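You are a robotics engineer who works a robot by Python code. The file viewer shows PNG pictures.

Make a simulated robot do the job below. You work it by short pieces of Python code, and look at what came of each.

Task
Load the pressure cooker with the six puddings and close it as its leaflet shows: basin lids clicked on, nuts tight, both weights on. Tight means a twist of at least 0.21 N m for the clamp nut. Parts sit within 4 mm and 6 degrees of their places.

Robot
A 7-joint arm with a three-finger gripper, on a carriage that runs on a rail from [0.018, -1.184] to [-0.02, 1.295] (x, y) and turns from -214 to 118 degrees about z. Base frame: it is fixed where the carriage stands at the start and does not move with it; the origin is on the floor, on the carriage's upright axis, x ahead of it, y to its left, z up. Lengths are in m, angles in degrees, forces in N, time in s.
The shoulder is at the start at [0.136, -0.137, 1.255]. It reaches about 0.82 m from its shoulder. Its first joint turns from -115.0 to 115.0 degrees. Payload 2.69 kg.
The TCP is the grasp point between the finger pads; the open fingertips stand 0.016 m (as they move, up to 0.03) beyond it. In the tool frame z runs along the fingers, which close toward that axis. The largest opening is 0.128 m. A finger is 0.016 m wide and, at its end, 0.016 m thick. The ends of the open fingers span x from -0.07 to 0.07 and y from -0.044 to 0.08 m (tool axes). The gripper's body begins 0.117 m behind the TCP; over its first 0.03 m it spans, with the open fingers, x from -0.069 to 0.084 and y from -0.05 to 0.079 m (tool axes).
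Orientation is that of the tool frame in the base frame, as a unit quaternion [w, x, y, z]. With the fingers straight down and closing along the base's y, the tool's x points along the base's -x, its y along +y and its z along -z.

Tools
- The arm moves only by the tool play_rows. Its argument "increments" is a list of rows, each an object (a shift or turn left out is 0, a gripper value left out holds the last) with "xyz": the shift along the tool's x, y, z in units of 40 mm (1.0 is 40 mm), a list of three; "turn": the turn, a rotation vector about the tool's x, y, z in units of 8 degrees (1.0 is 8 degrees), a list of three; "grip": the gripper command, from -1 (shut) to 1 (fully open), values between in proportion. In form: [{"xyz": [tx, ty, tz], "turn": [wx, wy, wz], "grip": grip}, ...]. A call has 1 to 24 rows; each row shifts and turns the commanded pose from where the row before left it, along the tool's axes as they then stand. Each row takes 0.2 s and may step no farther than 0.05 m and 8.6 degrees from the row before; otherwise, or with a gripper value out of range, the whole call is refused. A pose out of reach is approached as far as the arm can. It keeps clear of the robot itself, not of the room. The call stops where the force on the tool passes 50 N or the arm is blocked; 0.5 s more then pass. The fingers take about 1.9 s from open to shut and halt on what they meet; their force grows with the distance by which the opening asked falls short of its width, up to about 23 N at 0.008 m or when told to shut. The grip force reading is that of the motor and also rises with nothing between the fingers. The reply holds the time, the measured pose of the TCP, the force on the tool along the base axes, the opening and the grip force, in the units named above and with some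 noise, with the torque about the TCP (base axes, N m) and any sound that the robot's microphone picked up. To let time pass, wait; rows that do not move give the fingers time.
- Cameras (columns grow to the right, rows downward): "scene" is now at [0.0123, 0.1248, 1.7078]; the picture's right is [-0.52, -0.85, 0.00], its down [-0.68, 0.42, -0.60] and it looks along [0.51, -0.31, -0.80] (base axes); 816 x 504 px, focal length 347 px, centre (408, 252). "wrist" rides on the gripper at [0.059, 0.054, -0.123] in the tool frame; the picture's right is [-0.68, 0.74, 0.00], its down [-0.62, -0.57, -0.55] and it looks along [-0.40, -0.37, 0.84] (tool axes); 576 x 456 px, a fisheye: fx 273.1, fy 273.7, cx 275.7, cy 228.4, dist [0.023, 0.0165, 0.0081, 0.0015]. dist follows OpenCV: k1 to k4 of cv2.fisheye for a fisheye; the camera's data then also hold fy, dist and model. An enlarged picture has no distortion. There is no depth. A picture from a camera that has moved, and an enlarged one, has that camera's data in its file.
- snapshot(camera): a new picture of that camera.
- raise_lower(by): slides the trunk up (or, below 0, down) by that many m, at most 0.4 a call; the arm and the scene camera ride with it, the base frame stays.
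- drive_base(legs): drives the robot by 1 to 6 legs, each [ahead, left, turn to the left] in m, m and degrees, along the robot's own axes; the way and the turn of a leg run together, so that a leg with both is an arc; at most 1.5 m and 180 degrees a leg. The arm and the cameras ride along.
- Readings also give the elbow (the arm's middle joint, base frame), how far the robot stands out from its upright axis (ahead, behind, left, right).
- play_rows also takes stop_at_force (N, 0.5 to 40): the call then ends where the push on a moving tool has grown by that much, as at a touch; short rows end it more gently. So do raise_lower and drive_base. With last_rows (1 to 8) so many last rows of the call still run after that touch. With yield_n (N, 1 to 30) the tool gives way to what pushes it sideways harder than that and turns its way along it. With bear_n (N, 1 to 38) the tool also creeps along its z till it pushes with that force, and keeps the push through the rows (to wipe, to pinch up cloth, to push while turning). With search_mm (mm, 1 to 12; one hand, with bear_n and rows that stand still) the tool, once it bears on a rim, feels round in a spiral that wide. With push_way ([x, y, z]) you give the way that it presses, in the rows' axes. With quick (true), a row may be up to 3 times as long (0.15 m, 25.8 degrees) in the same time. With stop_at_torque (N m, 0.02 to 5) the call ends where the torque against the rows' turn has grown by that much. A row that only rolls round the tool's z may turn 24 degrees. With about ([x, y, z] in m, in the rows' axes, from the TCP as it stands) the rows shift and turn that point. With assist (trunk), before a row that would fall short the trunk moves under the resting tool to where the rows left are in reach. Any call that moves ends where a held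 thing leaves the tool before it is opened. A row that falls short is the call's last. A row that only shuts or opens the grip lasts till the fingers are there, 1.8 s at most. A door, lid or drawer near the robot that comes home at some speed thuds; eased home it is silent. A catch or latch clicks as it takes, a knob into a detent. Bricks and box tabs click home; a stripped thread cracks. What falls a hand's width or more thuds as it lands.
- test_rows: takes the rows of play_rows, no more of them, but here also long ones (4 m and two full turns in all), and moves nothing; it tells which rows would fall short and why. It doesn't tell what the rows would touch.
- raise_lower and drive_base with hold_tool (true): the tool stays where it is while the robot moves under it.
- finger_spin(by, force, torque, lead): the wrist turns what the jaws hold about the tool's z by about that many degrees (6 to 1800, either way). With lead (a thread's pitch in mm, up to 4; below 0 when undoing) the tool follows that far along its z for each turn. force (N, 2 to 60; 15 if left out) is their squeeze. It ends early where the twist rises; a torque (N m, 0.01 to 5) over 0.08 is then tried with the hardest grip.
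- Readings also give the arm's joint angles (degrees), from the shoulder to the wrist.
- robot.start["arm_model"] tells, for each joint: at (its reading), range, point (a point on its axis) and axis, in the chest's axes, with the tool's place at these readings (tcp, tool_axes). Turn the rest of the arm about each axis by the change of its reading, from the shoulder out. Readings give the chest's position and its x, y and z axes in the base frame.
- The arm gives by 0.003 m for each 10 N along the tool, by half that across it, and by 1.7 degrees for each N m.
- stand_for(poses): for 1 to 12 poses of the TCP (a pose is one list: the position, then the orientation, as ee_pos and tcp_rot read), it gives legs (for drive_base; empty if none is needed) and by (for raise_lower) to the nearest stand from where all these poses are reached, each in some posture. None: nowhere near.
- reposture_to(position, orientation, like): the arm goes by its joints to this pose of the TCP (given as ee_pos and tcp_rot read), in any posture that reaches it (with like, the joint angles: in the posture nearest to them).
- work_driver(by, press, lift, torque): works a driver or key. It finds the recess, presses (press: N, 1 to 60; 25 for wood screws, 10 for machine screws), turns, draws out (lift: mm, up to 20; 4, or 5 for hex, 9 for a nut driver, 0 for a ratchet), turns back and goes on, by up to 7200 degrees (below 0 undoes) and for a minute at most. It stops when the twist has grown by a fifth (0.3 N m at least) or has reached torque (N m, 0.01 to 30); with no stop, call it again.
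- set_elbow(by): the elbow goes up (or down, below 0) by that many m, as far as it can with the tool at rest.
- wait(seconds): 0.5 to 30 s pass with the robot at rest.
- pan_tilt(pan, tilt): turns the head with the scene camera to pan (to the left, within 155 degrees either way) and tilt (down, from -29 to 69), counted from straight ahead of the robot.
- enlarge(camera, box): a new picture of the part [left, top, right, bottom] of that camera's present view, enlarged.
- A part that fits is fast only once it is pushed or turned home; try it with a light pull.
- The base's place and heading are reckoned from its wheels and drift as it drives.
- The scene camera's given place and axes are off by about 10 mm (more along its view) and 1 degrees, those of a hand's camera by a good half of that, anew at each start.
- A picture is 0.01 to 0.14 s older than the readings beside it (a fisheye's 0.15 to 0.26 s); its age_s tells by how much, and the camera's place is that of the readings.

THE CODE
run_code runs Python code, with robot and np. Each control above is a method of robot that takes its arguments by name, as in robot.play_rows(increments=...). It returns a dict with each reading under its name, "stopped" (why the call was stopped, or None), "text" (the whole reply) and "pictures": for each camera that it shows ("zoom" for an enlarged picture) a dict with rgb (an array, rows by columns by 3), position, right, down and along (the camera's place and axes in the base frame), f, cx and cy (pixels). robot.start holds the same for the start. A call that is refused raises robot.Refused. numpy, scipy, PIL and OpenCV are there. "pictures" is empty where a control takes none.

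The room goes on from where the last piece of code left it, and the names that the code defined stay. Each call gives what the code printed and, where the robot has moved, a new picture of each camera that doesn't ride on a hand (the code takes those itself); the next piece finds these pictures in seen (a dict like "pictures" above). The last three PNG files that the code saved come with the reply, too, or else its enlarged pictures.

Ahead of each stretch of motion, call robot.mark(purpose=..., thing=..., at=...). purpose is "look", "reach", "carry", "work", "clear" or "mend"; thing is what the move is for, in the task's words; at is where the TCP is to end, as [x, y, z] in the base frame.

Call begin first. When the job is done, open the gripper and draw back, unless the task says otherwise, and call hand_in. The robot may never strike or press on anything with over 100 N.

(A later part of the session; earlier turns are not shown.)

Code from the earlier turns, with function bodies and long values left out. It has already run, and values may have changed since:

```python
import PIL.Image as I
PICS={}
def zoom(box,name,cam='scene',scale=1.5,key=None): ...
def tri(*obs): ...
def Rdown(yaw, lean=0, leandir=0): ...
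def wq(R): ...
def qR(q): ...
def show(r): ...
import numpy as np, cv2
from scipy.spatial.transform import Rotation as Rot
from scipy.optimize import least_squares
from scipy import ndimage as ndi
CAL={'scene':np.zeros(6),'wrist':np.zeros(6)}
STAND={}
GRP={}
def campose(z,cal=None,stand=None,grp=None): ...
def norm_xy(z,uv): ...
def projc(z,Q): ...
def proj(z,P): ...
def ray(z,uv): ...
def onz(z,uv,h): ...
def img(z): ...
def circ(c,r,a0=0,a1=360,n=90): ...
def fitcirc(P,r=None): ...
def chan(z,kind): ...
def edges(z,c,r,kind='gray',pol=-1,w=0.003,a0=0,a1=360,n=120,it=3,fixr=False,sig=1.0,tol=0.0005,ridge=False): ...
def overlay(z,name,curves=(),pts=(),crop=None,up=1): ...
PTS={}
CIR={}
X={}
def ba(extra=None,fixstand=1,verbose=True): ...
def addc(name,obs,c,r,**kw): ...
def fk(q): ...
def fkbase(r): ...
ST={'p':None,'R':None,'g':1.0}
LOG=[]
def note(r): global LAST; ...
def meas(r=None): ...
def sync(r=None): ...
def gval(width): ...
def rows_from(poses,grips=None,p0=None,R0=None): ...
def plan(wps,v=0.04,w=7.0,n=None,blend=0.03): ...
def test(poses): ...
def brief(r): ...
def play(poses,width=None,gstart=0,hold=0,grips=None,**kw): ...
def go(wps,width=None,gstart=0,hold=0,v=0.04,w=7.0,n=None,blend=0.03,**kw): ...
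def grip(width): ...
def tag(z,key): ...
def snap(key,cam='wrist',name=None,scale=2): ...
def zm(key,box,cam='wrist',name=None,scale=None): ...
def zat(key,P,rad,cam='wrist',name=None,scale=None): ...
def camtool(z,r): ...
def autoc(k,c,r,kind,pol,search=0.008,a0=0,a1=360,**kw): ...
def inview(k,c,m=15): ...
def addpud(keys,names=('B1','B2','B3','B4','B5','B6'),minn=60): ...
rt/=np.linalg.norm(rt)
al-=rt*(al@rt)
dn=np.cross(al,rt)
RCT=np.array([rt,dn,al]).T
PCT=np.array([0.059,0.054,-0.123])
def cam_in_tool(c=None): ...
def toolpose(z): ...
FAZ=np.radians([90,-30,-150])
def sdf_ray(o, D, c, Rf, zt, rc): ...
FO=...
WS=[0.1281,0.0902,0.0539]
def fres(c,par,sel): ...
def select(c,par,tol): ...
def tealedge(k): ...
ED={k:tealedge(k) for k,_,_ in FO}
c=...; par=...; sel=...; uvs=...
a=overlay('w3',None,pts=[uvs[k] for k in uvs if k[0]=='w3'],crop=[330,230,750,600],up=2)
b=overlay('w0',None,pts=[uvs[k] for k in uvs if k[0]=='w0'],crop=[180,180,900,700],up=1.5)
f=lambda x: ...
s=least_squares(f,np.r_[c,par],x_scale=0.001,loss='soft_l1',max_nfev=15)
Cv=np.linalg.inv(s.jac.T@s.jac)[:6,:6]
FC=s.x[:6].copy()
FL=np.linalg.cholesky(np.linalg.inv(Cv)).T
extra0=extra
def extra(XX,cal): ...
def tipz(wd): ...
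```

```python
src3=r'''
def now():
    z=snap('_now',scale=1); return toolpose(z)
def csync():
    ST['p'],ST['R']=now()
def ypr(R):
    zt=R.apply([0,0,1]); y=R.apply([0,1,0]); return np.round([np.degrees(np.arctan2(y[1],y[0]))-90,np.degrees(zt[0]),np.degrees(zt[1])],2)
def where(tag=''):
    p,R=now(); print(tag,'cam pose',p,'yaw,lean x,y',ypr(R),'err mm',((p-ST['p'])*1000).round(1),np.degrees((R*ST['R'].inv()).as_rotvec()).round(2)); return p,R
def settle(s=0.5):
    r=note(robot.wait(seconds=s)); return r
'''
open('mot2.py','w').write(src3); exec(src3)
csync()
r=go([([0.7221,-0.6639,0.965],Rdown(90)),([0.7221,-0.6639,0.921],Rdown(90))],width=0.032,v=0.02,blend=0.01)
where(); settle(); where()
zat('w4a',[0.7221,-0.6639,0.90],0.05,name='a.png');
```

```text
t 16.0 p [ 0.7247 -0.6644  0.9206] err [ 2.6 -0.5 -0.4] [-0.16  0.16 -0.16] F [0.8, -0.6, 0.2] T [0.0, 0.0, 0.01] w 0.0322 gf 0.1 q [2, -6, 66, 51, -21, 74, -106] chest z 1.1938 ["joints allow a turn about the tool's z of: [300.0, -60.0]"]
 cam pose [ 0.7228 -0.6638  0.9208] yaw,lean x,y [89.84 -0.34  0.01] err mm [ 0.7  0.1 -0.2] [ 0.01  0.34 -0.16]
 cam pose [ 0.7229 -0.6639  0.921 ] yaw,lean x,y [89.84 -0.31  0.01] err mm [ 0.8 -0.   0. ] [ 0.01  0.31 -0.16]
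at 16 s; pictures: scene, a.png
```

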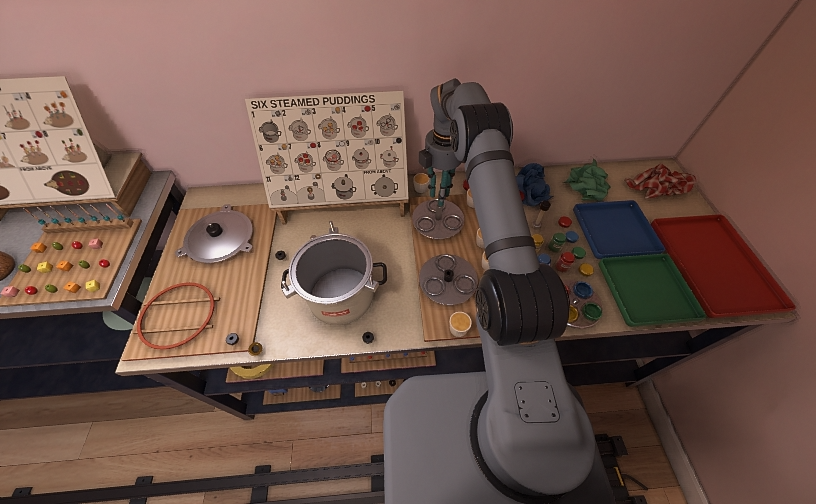

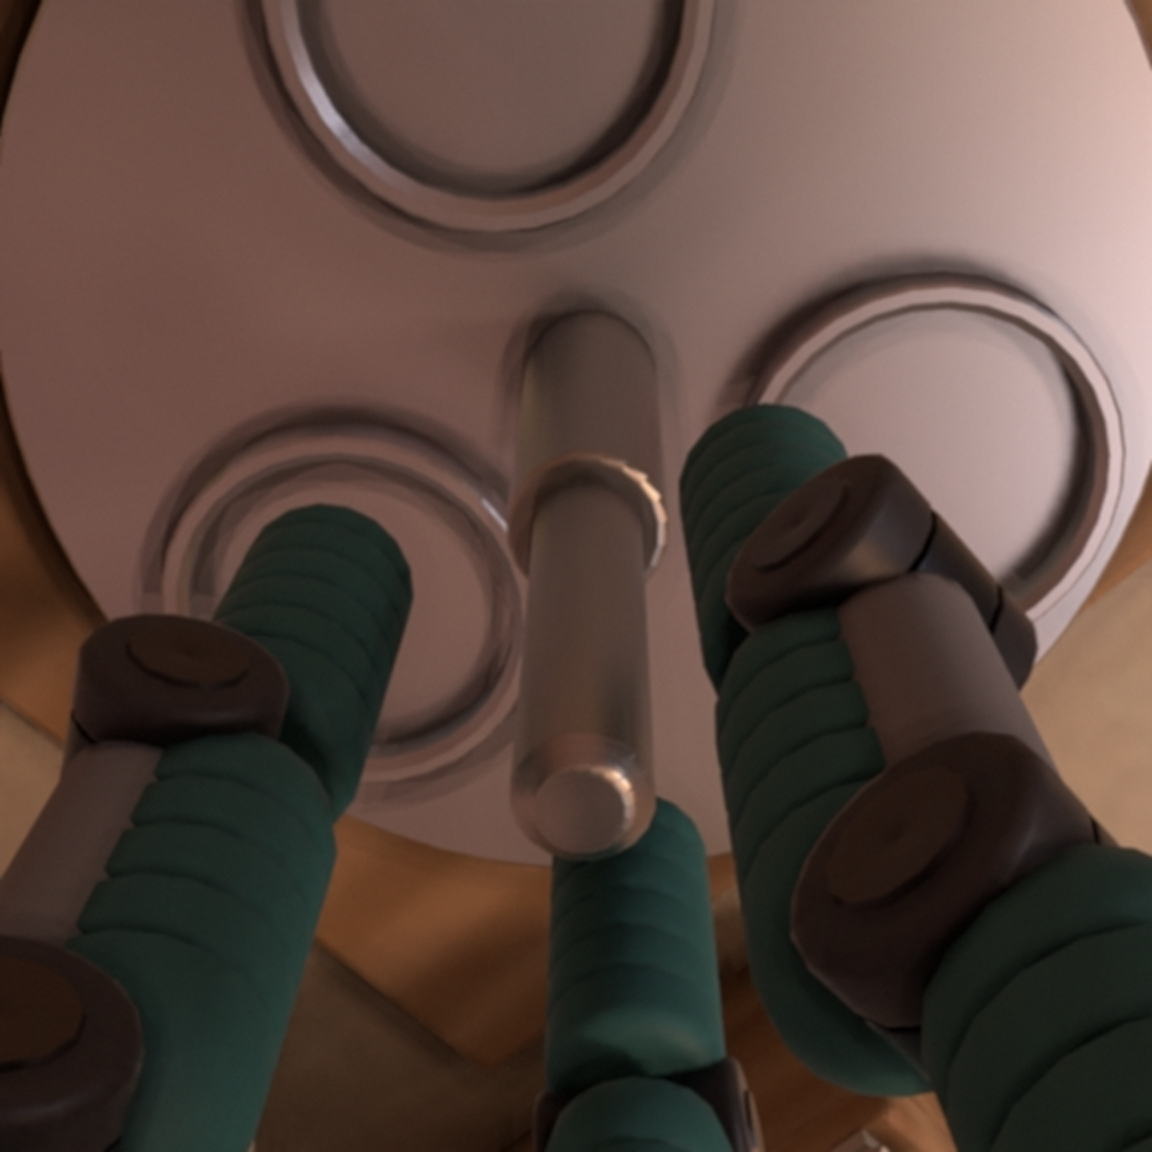

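```python
print(onz('w4a',(581,808),0.9241), tri(('w4a',(581,808)),('w3a',(564,747)),('s1a',(407,281))))
PTS['post'].append(('w4a',(581,808),3))
zm('w4b',[150,30,380,260])
c,r_,E,m,s=autoc('w4b',[0.722,-0.6639,0.807],0.0815,'orange',+1,search=0.004); print(c,r_,len(E),m)
r=grip(0.0)
where()
robot.mark(purpose='carry',thing='lower rack',at=[0.4815,-0.3685,0.92])
csync()
p0=ST['p'].copy()
p=plan([(p0+[-0.005,0,0.06],None),([0.66,-0.61,1.11],Rdown(90)),([0.4815,-0.3685,1.11],Rdown(90))],blend=0.05); print(test(p))
r=go([(p0+[0,0,0.02],None)],v=0.012)
r=settle(); brief(r); where()
zm('w5b',[150,30,380,260],name='a.png');
```

```text
[ 0.7217 -0.6639  0.9241] (array([ 0.7219, -0.6639,  0.9245]), array([0.0004, 0.0002, 0.0002]))
[ 0.7211 -0.6642  0.807 ] 0.08137288232506015 94 9.071920211518869e-05
t 17.2 p [ 0.7246 -0.6646  0.9207] err [ 2.5 -0.7 -0.3] [-0.16  0.16 -0.16] F [-0.5, -0.5, 0.4] T [0.01, 0.01, 0.02] w 0.0122 gf 22.6 q [2, -6, 66, 52, -21, 74, -106] chest z 1.1937 ['mean force: [-0.13, 0.32, -0.36]', "joints allow a turn about the tool's z of: [300.0, -60.0]"]
 cam pose [ 0.7228 -0.6639  0.9209] yaw,lean x,y [89.84 -0.33  0.01] err mm [ 0.7 -0.  -0.1] [ 0.01  0.33 -0.16]
every row is in reach
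t 18.2 p [ 0.725  -0.6647  0.9402] err [ 2.2 -0.8 -0.7] [-0.17 -0.16  0.  ] F [0.1, 0.0, -2.1] T [-0.04, 0.03, 0.03] w 0.0122 gf 23.1 q [2, -6, 64, 51, -22, 77, -107] chest z 1.1937 ["joints allow a turn about the tool's z of: [300.0, -60.0]"]
t 18.7 p [ 0.7249 -0.6645  0.9398] err [ 2.1 -0.6 -1.1] [-0.17 -0.16  0.  ] F [-0.3, 0.4, -2.2] T [-0.01, 0.02, -0.03] w 0.0122 gf 23.1 q [2, -6, 64, 51, -22, 77, -107] chest z 1.1937 ['mean force: [0.44, -0.04, -2.24]']
 cam pose [ 0.7234 -0.6633  0.9416] yaw,lean x,y [89.79 -0.24 -0.07] err mm [0.6 0.6 0.7] [-0.08 -0.08 -0.04]
at 19 s; pictures: scene, a.png
```

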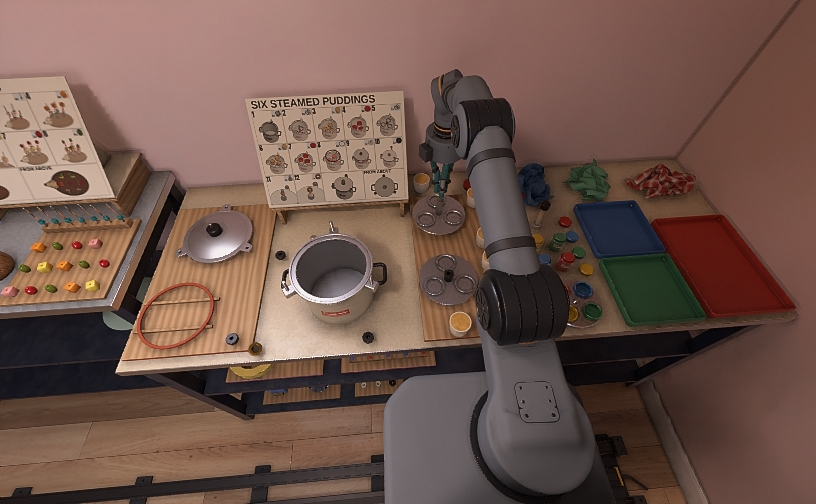

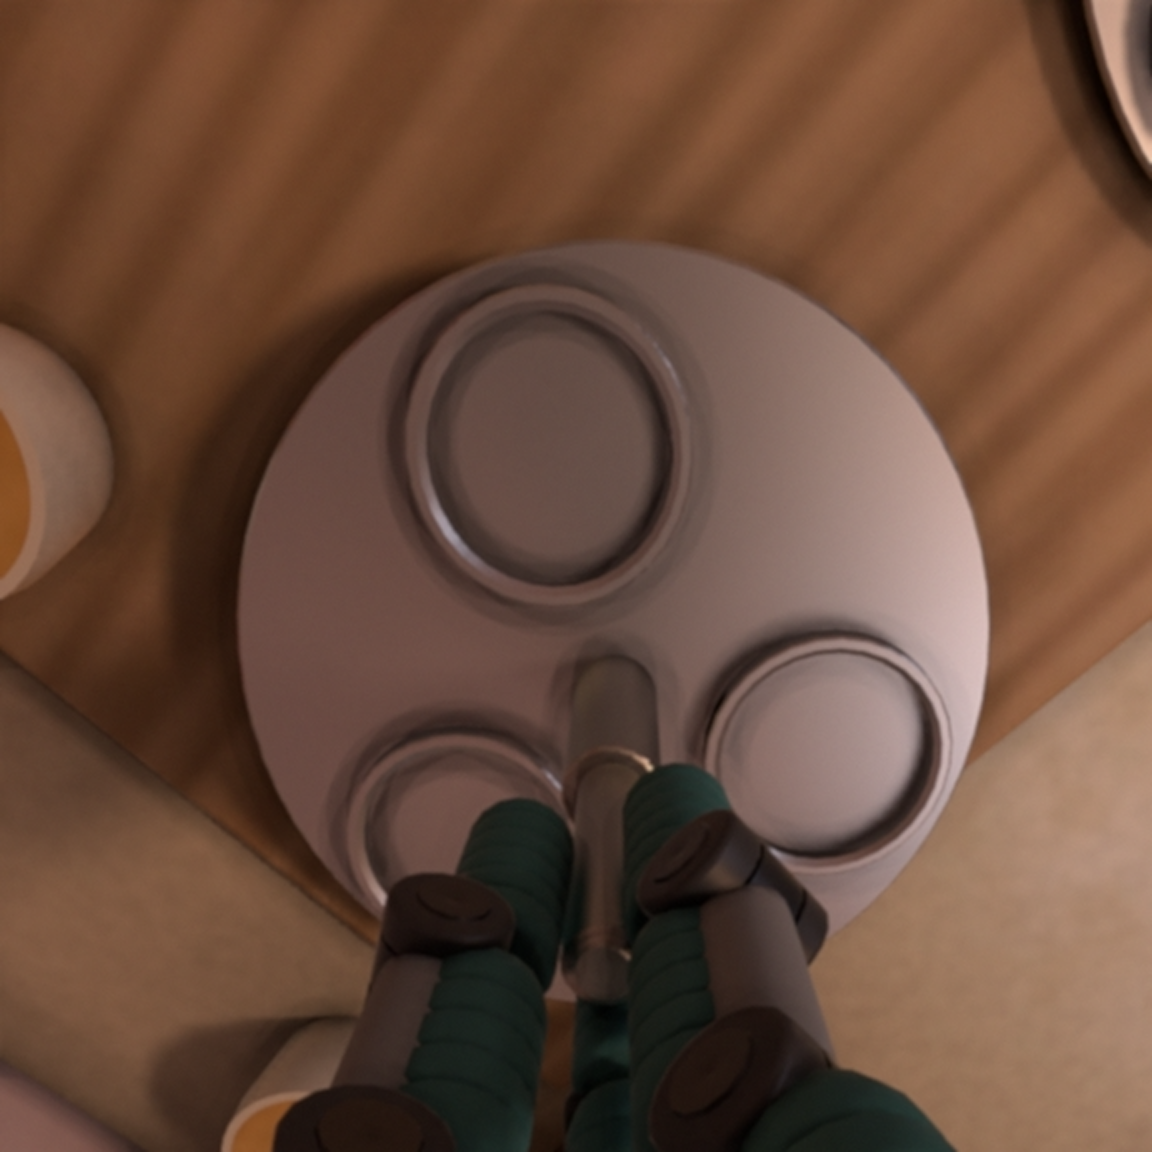

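```python
csync(); p0=ST['p'].copy()
r=go([(p0+[-0.01,0,0.06],None),([0.64,-0.60,1.118],Rdown(90)),([0.4815,-0.3685,1.118],Rdown(90))],blend=0.05)
settle(); where()
snap('w6',name='a.png')
zm('w6a',[120,20,420,280],name='b.png')
zm('s6a',[270,180,400,335],cam='scene',name='c.png');
```

```text
t 21.8 p [ 0.4814 -0.3699  1.1167] err [-0.1 -1.4 -1.3] [-0.   -0.32  0.32] F [-0.2, -0.2, -1.6] T [0.01, 0.0, 0.0] w 0.0122 gf 22.7 q [-21, -25, 23, 88, -24, 82, -68] chest z 1.1937 ["joints allow a turn about the tool's z of: [260.0, -100.0]"]
 cam pose [ 0.4807 -0.3687  1.1177] yaw,lean x,y [-269.73    0.13    0.34] err mm [-0.8 -0.2 -0.3] [ 0.34 -0.13  0.27]
at 22 s; pictures: scene, a.png, b.png, c.png
```

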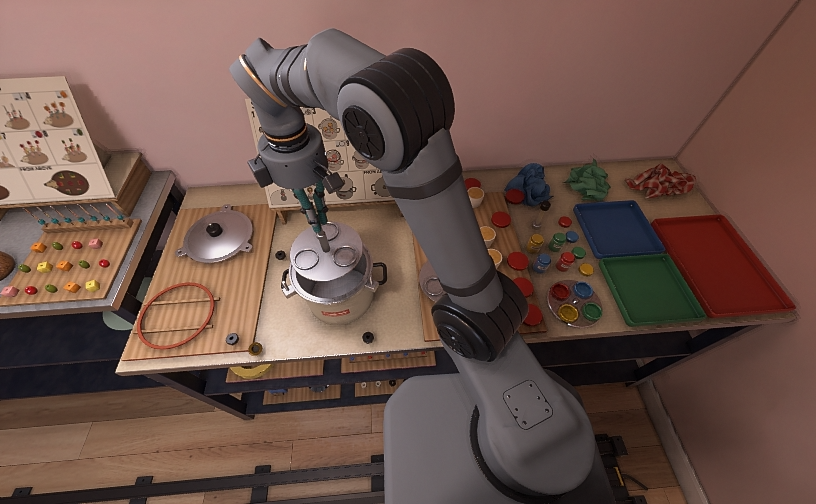

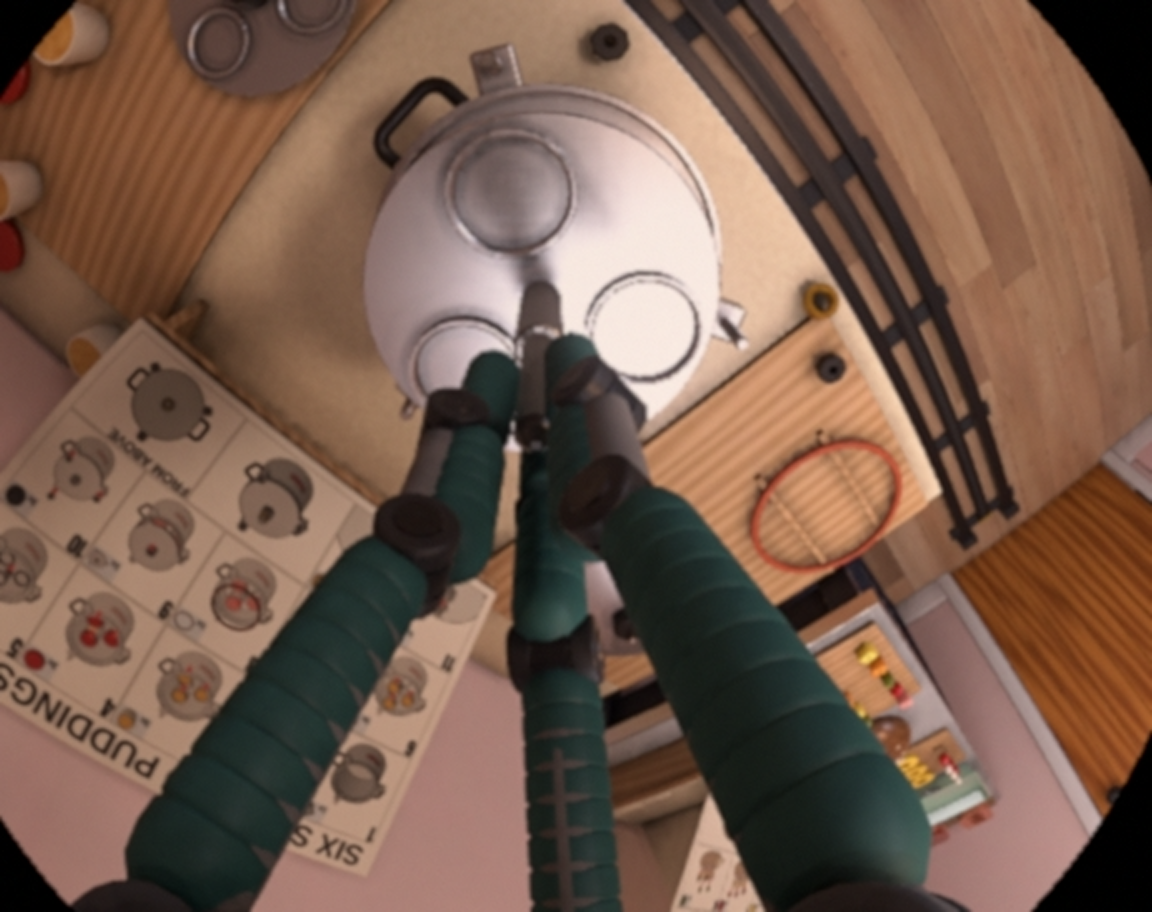

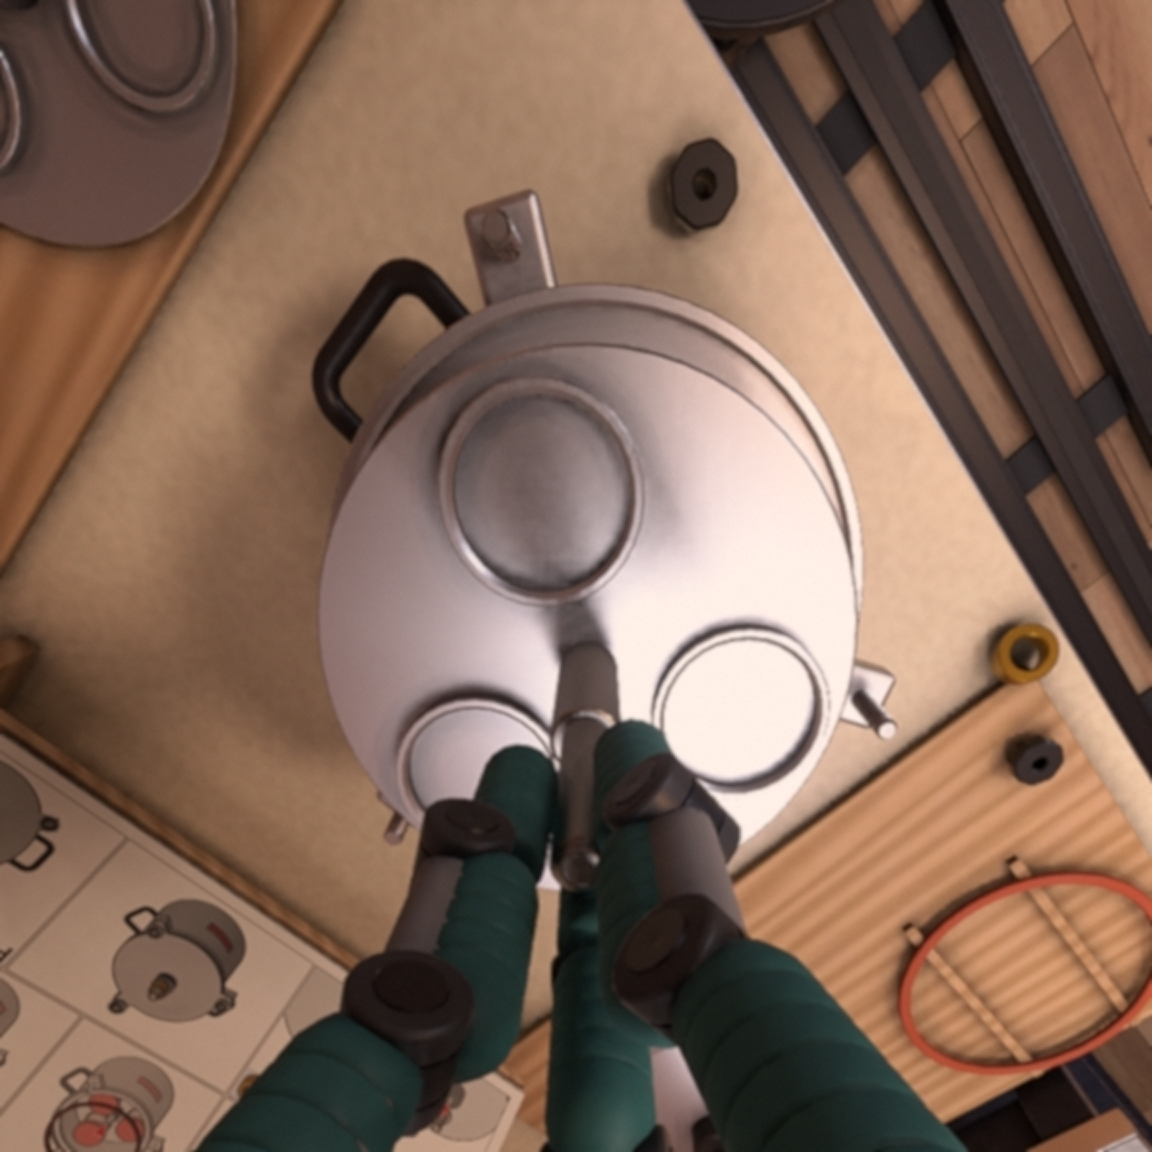

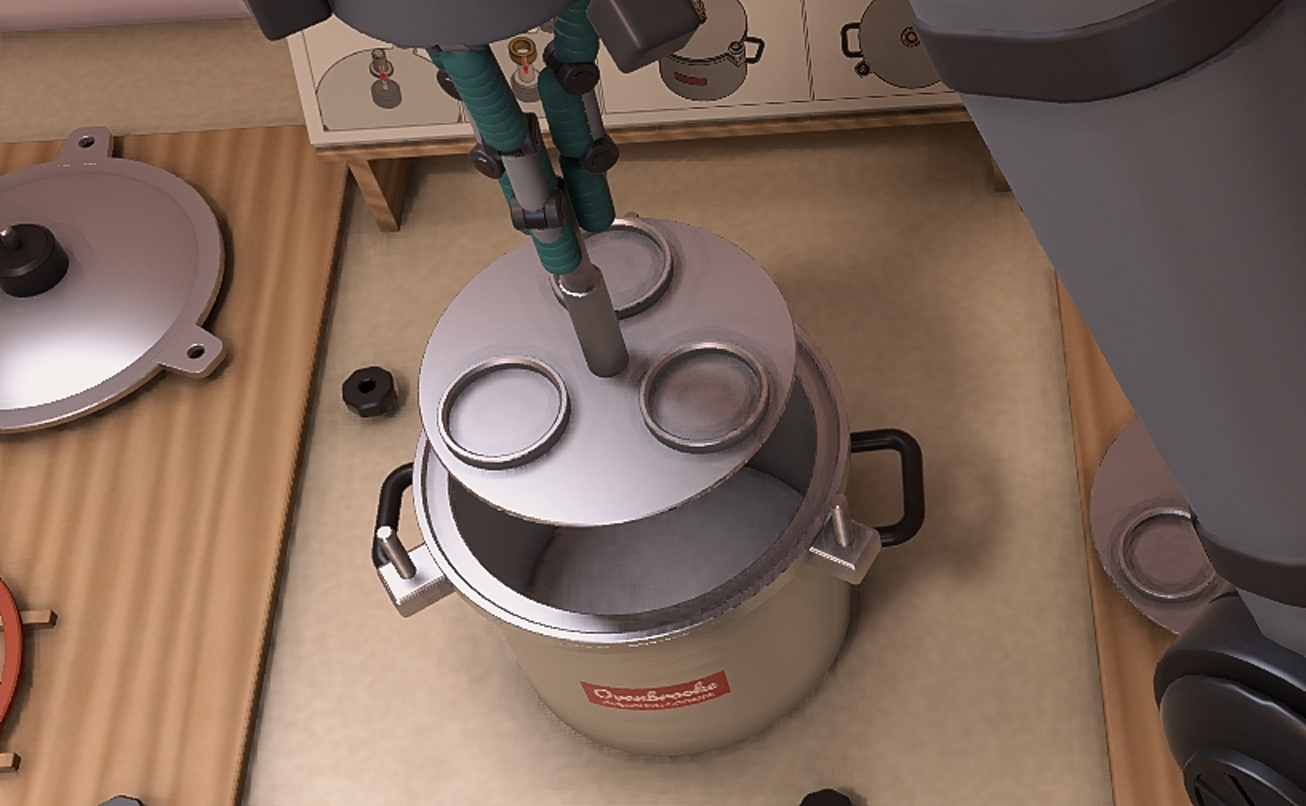

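```python
PTS['studR'].append(('w6a',(496,225),2)); PTS['studL'].append(('w6a',(886,730),2)); PTS['studB'].append(('w6a',(394,836),2))
PTS['studR']=[o for o in PTS['studR'] if o[0]!='w0b']
PTS['nutC'].append(('w6a',(704,183),2)); PTS['nutA'].append(('w6a',(1039,763),2))
PTS['studL'].append(('s6a',(385,533),1.5)); PTS['studR'].append(('s6a',(840,499),1.5)); PTS['nutB'].append(('s6a',(367,385),1.5)); PTS['lh2'].append(('s6a',(196,351),1.5)); PTS['lh3'].append(('s6a',(86,141),1.5))
ba(extra,verbose=False)
for n in ['studB','studL','studR']: print(n,X[n],[ (k,(proj(k,X[n])[0]-uv).round(1)) for k,uv,*_ in PTS[n]])
PC=(X['studB']+X['studL']+X['studR'])/3; print(PC,[np.linalg.norm(X[s]-PC) for s in ['studB','studL','studR']],[np.degrees(np.arctan2(*(X[s]-PC)[1::-1])) for s in ['studB','studL','studR']],cam_in_tool()[0])
p,R=now()
c,r_,E,m,s=autoc('w6a',[p[0],p[1],0.807+p[2]-0.921],0.0815,'gray',-1,search=0.004); print(c,r_,len(E),m,p)
for k in ['s1c','s6a']:
    c,r_,E,m=edges(k,[PC[0],PC[1],0.932],0.0855,'gray',+1,w=0.002,a0=110,a1=230,n=200,fixr=True); print(k,c,r_,len(E),m)
```

```text
studB [ 0.5931 -0.3649  0.9669] [('s0a', array([1.3, 1.3])), ('s1c', array([-0.9, -0.4])), ('w3d', array([-2.9,  3. ])), ('w6a', array([-1.7,  0.5]))]
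studL [ 0.4232 -0.2698  0.9669] [('s0a', array([0.4, 0.2])), ('s1c', array([-0.4,  0.8])), ('w6a', array([-0.5, -0.6])), ('s6a', array([-0.4, -1.6]))]
studR [ 0.4261 -0.4655  0.967 ] [('s0a', array([0.1, 0.3])), ('s1c', array([0.4, 0.6])), ('w6a', array([-2.8, -0.3])), ('s6a', array([-1.4,  0.2]))]
[ 0.4808 -0.3667  0.9669] [np.float64(0.11233977267107459), np.float64(0.11276032428442477), np.float64(0.11290757252771542)] [np.float64(0.9113170197856456), np.float64(120.7013913648484), np.float64(-119.0090219303098)] [ 0.0501  0.0509 -0.1213]
[ 0.4813 -0.3689  1.0037] 0.08075083508985861 91 0.00011114490423494439 [ 0.4807 -0.3687  1.1177]
Traceback (most recent call last):
  File "code27", line 12, in <module>
    c,r_,E,m=edges(k,[PC[0],PC[1],0.932],0.0855,'gray',+1,w=0.002,a0=110,a1=230,n=200,fixr=True); print(k,c,r_,len(E),m)
             ~~~~~^^^^^^^^^^^^^^^^^^^^^^^^^^^^^^^^^^^^^^^^^^^^^^^^^^^^^^^^^^^^^^^^^^^^^^^^^^^^^^
ValueError: Initial guess is outside of provided bounds
at 22 s; pictures: none, as the robot has not moved
```

```python
for k in ['s1c','s6a']:
    c,r_,E,m=edges(k,[PC[0],PC[1],0.932],0.0855,'gray',+1,w=0.005,a0=100,a1=240,n=200); print(k,c,r_,len(E),m)
print({g:(np.degrees(v[:3]).round(2).tolist(),(v[3:]*1000).round(1).tolist()) for g,v in GRP.items()})
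print(STAND,CAL)
for k in ['w0','w1','w2','w3','w4a','w5b','w6']:
    rd=PICS[k].get('read') or (robot.start if k=='w0' else LOG[0])
    p,R=toolpose(k); pe,Re=meas(rd); print(k,((pe-p)*1000).round(1),np.degrees((Re*R.inv()).as_rotvec()).round(2),((fkbase(rd)[0]-p)*1000).round(1),rd['robot x, y, heading'],rd['chest position'])
overlay('w6a','a.png',curves=[circ([PC[0],PC[1],0.935],0.1,n=200)]);
```

```text
s1c [ 0.4803 -0.367   0.932 ] 0.08572820991242926 200 5.215758967639511e-05
s6a [ 0.4805 -0.3672  0.932 ] 0.08623589666734273 151 0.0001520780034244551
{'s0': ([-0.03, 0.02, -0.0], [0.0, -0.2, -0.0]), 's1': ([0.01, -0.01, -0.02], [-0.0, -0.1, -0.1]), 'w0': ([-0.03, -0.0, -0.0], [-0.0, 0.2, -0.2]), 'w1': ([0.01, -0.0, 0.0], [0.0, 0.0, 0.0]), 's10.90': ([0.0, -0.01, 0.01], [-0.2, 0.0, 0.1]), 'w10.90': ([0.04, 0.01, 0.05], [-0.7, 0.2, 0.3]), 's14.60': ([0.0, 0.0, 0.0], [-0.0, -0.0, 0.1]), 'w14.60': ([-0.01, 0.02, 0.02], [0.4, 0.0, -0.4]), 's22.30': ([0.02, 0.0, 0.0], [0.1, 0.2, -0.0]), 'w16.50': ([0.01, -0.01, -0.0], [0.2, 0.1, 0.1]), 'w22.30': ([-0.05, -0.02, 0.0], [0.3, -0.5, 0.1])}
{0: array([-0.    , -0.0009, -0.0003])} {'scene': array([ 0.0142, -0.0018,  0.0102,  0.0013,  0.0029, -0.0259]), 'wrist': array([0.0002, 0.0009, 0.007 , 0.0037, 0.0063, 0.0061])}
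w0 [ 1.7 -2.4 -1. ] [-0.09  0.11  0.11] [ 0.7 -3.2 -0.6] [0.0037, 0.0012, 0.3] [0.0004, -0.0004, 1.2751]
w1 [ 1.5 -0.6  1. ] [-0.11  0.02  0.19] [ 0.1 -0.2  0. ] [0.0107, -0.6918, 0.1] [0.01, -0.6932, 1.274]
w2 [ 0.  -2.   0.1] [ 0.02  0.04 -0.06] [-0.2 -1.9 -0.8] [0.0107, -0.6918, 0.1] [0.0105, -0.6944, 1.1937]
w3 [ 2.1 -0.8 -1.2] [-0.1   0.17  0.2 ] [ 1.1 -1.9 -2.4] [0.0107, -0.6918, 0.1] [0.0105, -0.6944, 1.1937]
w4a [ 1.9 -0.7 -0.2] [-0.17 -0.15  0.  ] [ 1.7 -1.6 -1.3] [0.0107, -0.6918, 0.1] [0.0105, -0.6944, 1.1937]
w5b [ 1.5 -1.2 -1.8] [-0.09 -0.08  0.05] [ 1.4 -3.2 -2.2] [0.0107, -0.6918, 0.1] [0.0108, -0.6944, 1.1937]
w6 [ 1.1 -1.4 -1.1] [ 0.06 -0.11  0.06] [ 1.4 -2.4 -1.1] [0.0107, -0.6918, 0.1] [0.0106, -0.6942, 1.1937]
at 22 s; pictures: a.png
```

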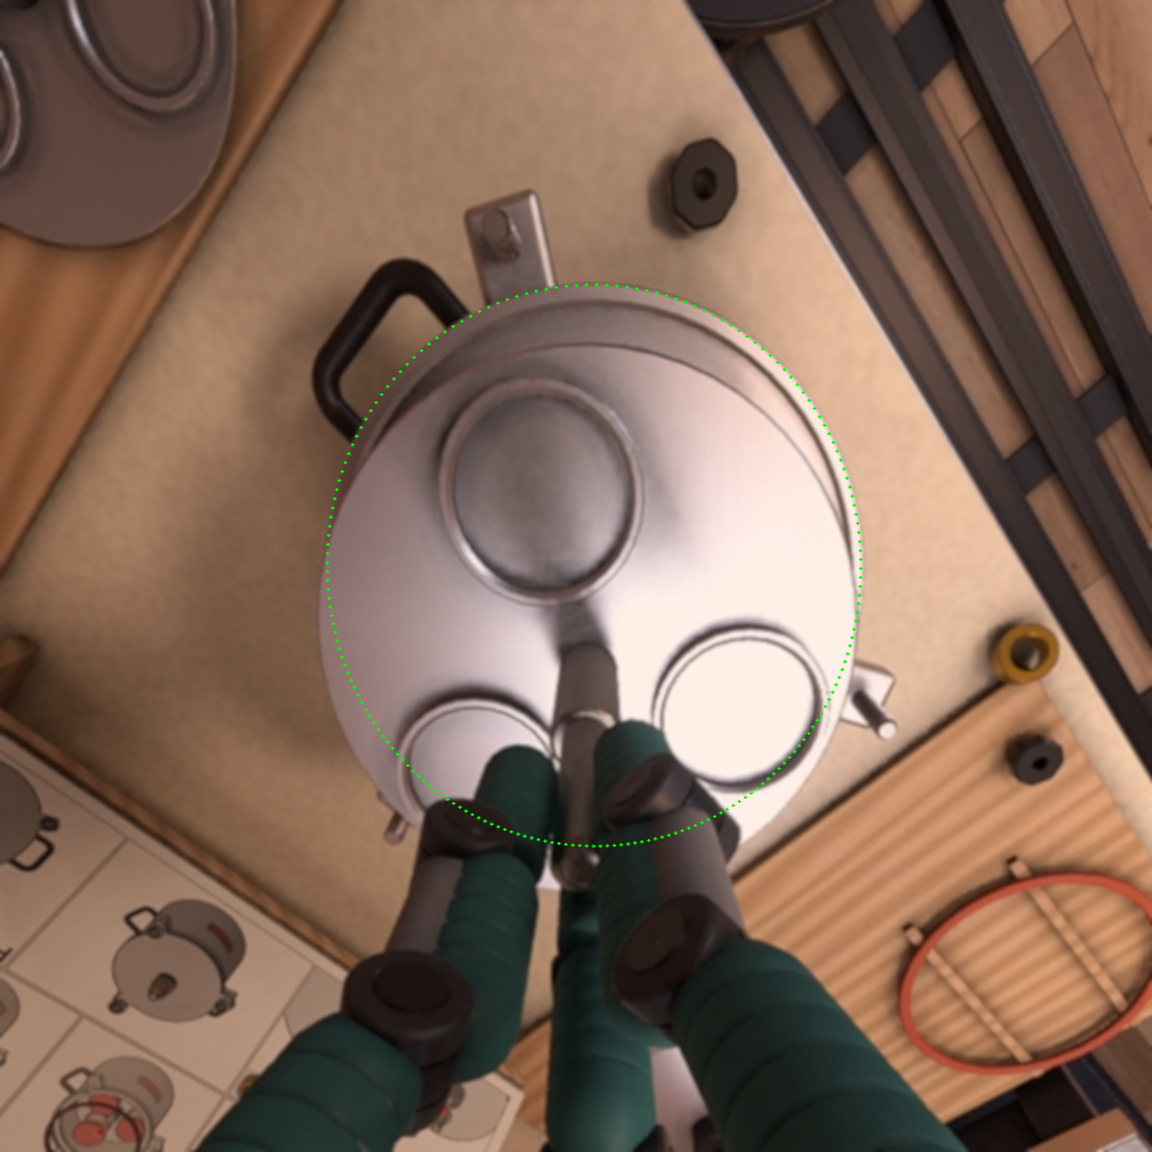

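```python
PC=np.array([0.4806,-0.3667,0.932])
csync()
r=go([([0.4805,-0.3665,1.08],Rdown(90)),([0.4805,-0.3665,0.932],Rdown(90))],v=0.025,blend=0.01)
settle(); p,R=where()
zm('w7a',[120,20,420,280],name='a.png')
c,r_,E,m,s=autoc('w7a',[p[0],p[1],0.807+p[2]-0.921],0.081,'gray',-1,search=0.003); print(c,r_,len(E),m,p)
```

```text
t 24.5 p [ 0.4801 -0.3693  0.9301] err [-0.4 -2.8 -1.9] [-0.24 -0.24 -0.08] F [-0.5, 0.0, -2.1] T [-0.01, 0.01, 0.02] w 0.0122 gf 22.9 q [-18, -29, 42, 103, -11, 40, -53] chest z 1.1938 ["joints allow a turn about the tool's z of: [240.0, -120.0]"]
 cam pose [ 0.4799 -0.3685  0.9323] yaw,lean x,y [89.74  0.19 -0.16] err mm [-0.6 -2.   0.3] [-0.16 -0.19 -0.26]
[ 0.4799 -0.3692  0.8183] 0.08088104682911824 83 6.742337670266607e-05 [ 0.4799 -0.3685  0.9323]
at 25 s; pictures: scene, a.png
```

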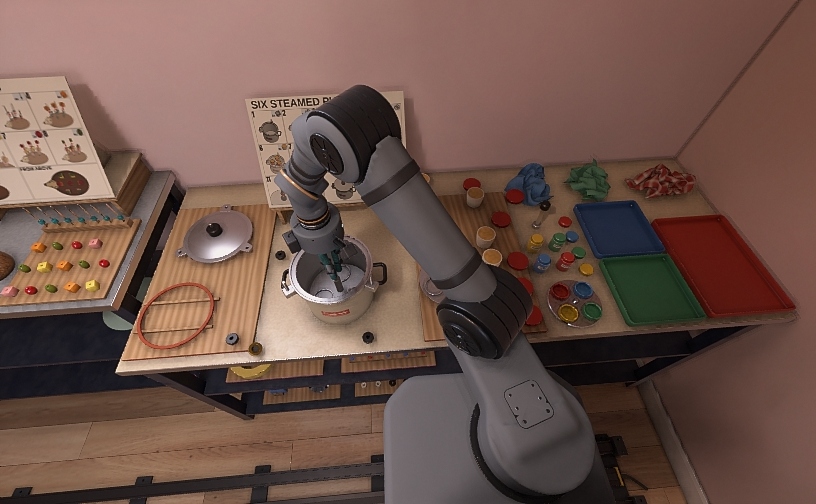

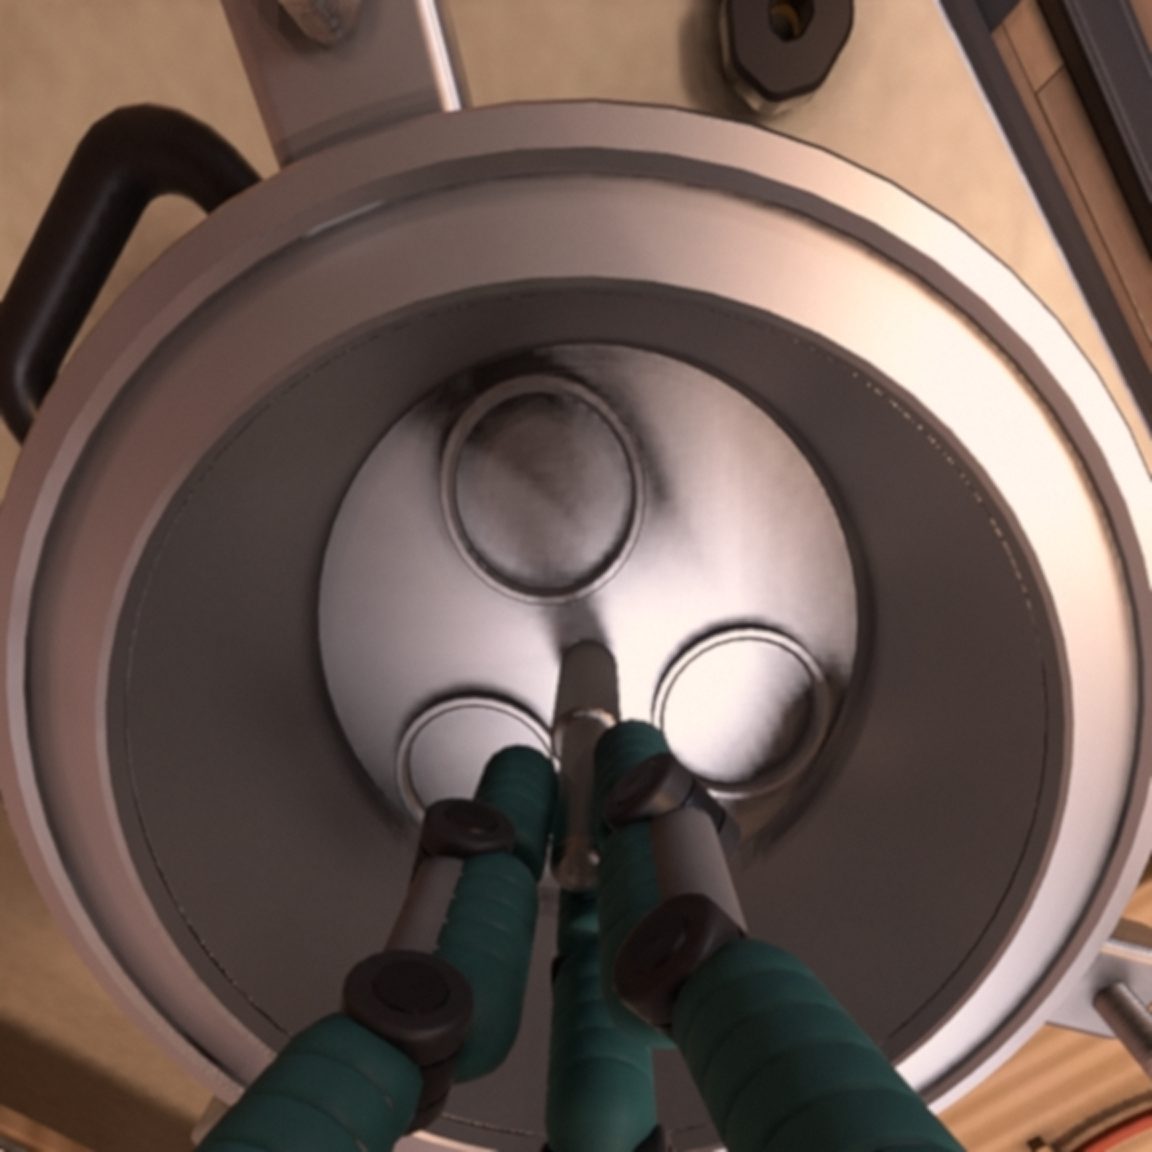

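```python
CIR['potin']=[]; X['potin']=np.array([PC[0],PC[1],0.932,0.0857])
for k,a0,a1 in [('w7a',100,340),('s1c',90,260),('s0a',90,260)]:
    c,r_,E,m=edges(k,[PC[0],PC[1],0.932],0.0857,'gray',+1,w=0.004,a0=a0,a1=a1,n=200,tol=0.0004); print(k,c,r_,len(E),m); CIR['potin'].append((k,E,0.0006))
ba(extra,verbose=False); print(X['potin'],[X[s] for s in ['studB','studL','studR']],GRP[PICS['w7a']['grp']])
c,r_,E,m,s=autoc('w7a',[p[0],p[1],0.8183],0.081,'gray',-1,search=0.003); print('rack',c,r_,len(E),m)
pi=X['potin']
overlay('w7a','a.png',curves=[circ(pi[:3],pi[3],n=200),circ(pi[:3],0.097,n=200),circ(pi[:3]+[0,0,0.004],0.1,n=200)]);
```

```text
w7a [ 0.4795 -0.3663  0.932 ] 0.08419960638617123 174 0.00010036745726445945
s1c [ 0.4802 -0.367   0.932 ] 0.08568596782327273 200 6.714059361123681e-05
s0a [ 0.4793 -0.3655  0.932 ] 0.08452937976888918 186 0.0001168930397779655
[ 0.4804 -0.366   0.9303  0.0853] [array([ 0.5931, -0.3645,  0.9667]), array([ 0.423 , -0.2692,  0.9666]), array([ 0.4259, -0.4651,  0.9667])] [-0.0005 -0.0001 -0.0001  0.0001 -0.0003 -0.0001]
rack [ 0.4801 -0.3697  0.8183] 0.08084864224442093 83 6.926448849464695e-05
at 25 s; pictures: a.png
```

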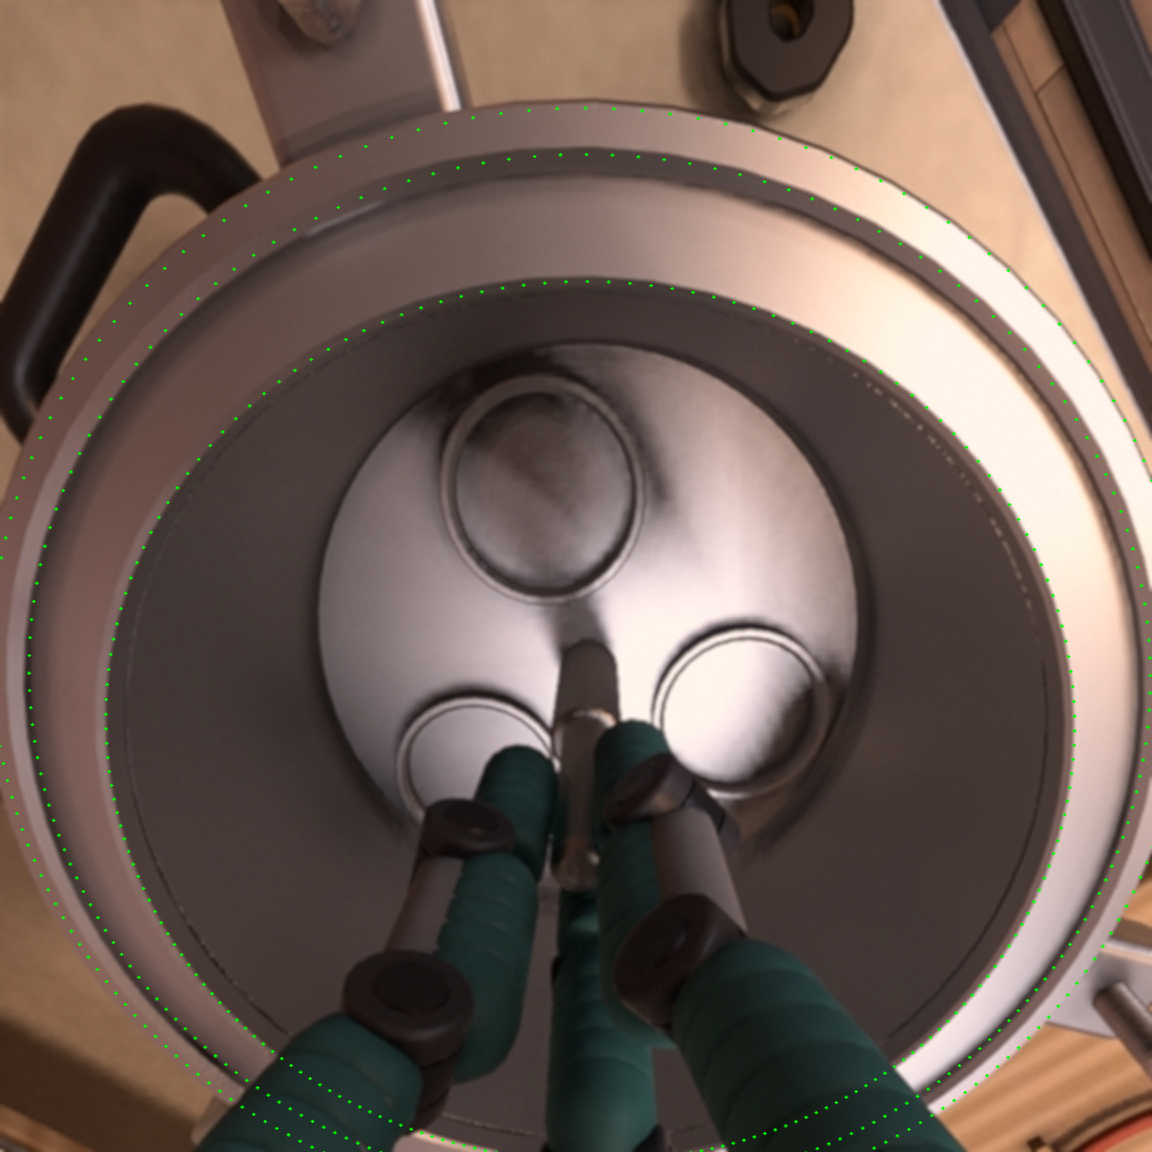

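```python
PC=np.array([0.4805,-0.3661,0.9303])
ST['R']=Rot.from_rotvec(np.radians([-0.21,0.04,-0.2]))*Rdown(90)
def csync(gain=0.25):
    p,R=now(); ST['p']=p
    ST['R']=Rot.from_rotvec((R*ST['R'].inv()).as_rotvec()*gain)*ST['R']
_play=play
def play(poses,width=None,gstart=0,hold=0,grips=None,**kw):
    poses=list(poses)+[poses[-1]]*hold; n=len(poses)
    if grips is None:
        grips=[None]*n
        if width is not None:
            grips[min(gstart,n-1)]=gval(width); ST['g']=gval(width)
    nc=int(np.ceil(n/24)); m=int(np.ceil(n/nc))
    for i in range(0,n,m):
        r=note(robot.play_rows(increments=rows_from(poses[i:i+m],grips[i:i+m]),**kw))
        ST['p'],ST['R']=poses[min(i+m,n)-1]
        brief(r)
        if r['stopped']:
            print('STOPPED',r['stopped']); csync(0.5); break
    return r
csync(0); p0=ST['p'].copy()
t=np.array([p0[0]+0.0003,p0[1]+0.003,0])
poses=[(t*[1,1,0]+[0,0,z],Rdown(90)) for z in np.arange(0.928,0.905,-0.002)]
r=play(poses,stop_at_force=3)
r=settle(); brief(r); p,R=where()
zm('w8a',[120,20,420,280],name='a.png')
c,r_,E,m,s=autoc('w8a',[p[0],p[1],0.807+p[2]-0.921],0.081,'gray',-1,search=0.003); print(c,r_,len(E),m,p)
c,r_,E,m=edges('w8a',PC,0.0853,'gray',+1,w=0.003,a0=100,a1=340,n=200,tol=0.0004); print(c,r_,len(E),m)
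```

```text
t 27.4 p [ 0.4823 -0.3655  0.9146] err [2.1 0.  8.6] [ 0.08 -0.24  0.16] F [0.0, 0.6, -2.7] T [-0.01, -0.01, 0.01] w 0.0122 gf 22.6 q [-18, -29, 45, 103, -10, 37, -53] chest z 1.1937 ["joints allow a turn about the tool's z of: [240.0, -120.0]", "stopped in row 9: the force on the tool changed by as much as was asked; the commanded pose now lies on the row's line, as far along as the tool got"]
STOPPED stopped in row 9: the force on the tool changed by as much as was asked; the commanded pose now lies on the row's line, as far along as the tool got
t 27.9 p [ 0.4806 -0.3654  0.9145] err [-0.6 -0.6  0.6] [ 0.06 -0.18  0.12] F [0.5, 0.1, -3.1] T [0.02, -0.02, 0.02] w 0.0122 gf 22.5 q [-18, -30, 45, 103, -10, 37, -52] chest z 1.1937 ['mean force: [0.14, -0.02, -2.34]']
 cam pose [ 0.48   -0.3648  0.9144] yaw,lean x,y [-269.74    0.2     0.  ] err mm [-1.2 -0.   0.5] [-0.02 -0.14  0.22]
[ 0.4799 -0.3652  0.8004] 0.08089152908681485 76 7.517880368298341e-05 [ 0.48   -0.3648  0.9144]
[ 0.4795 -0.366   0.9303] 0.08475316662079314 176 8.393169334024175e-05
at 28 s; pictures: scene, a.png
```

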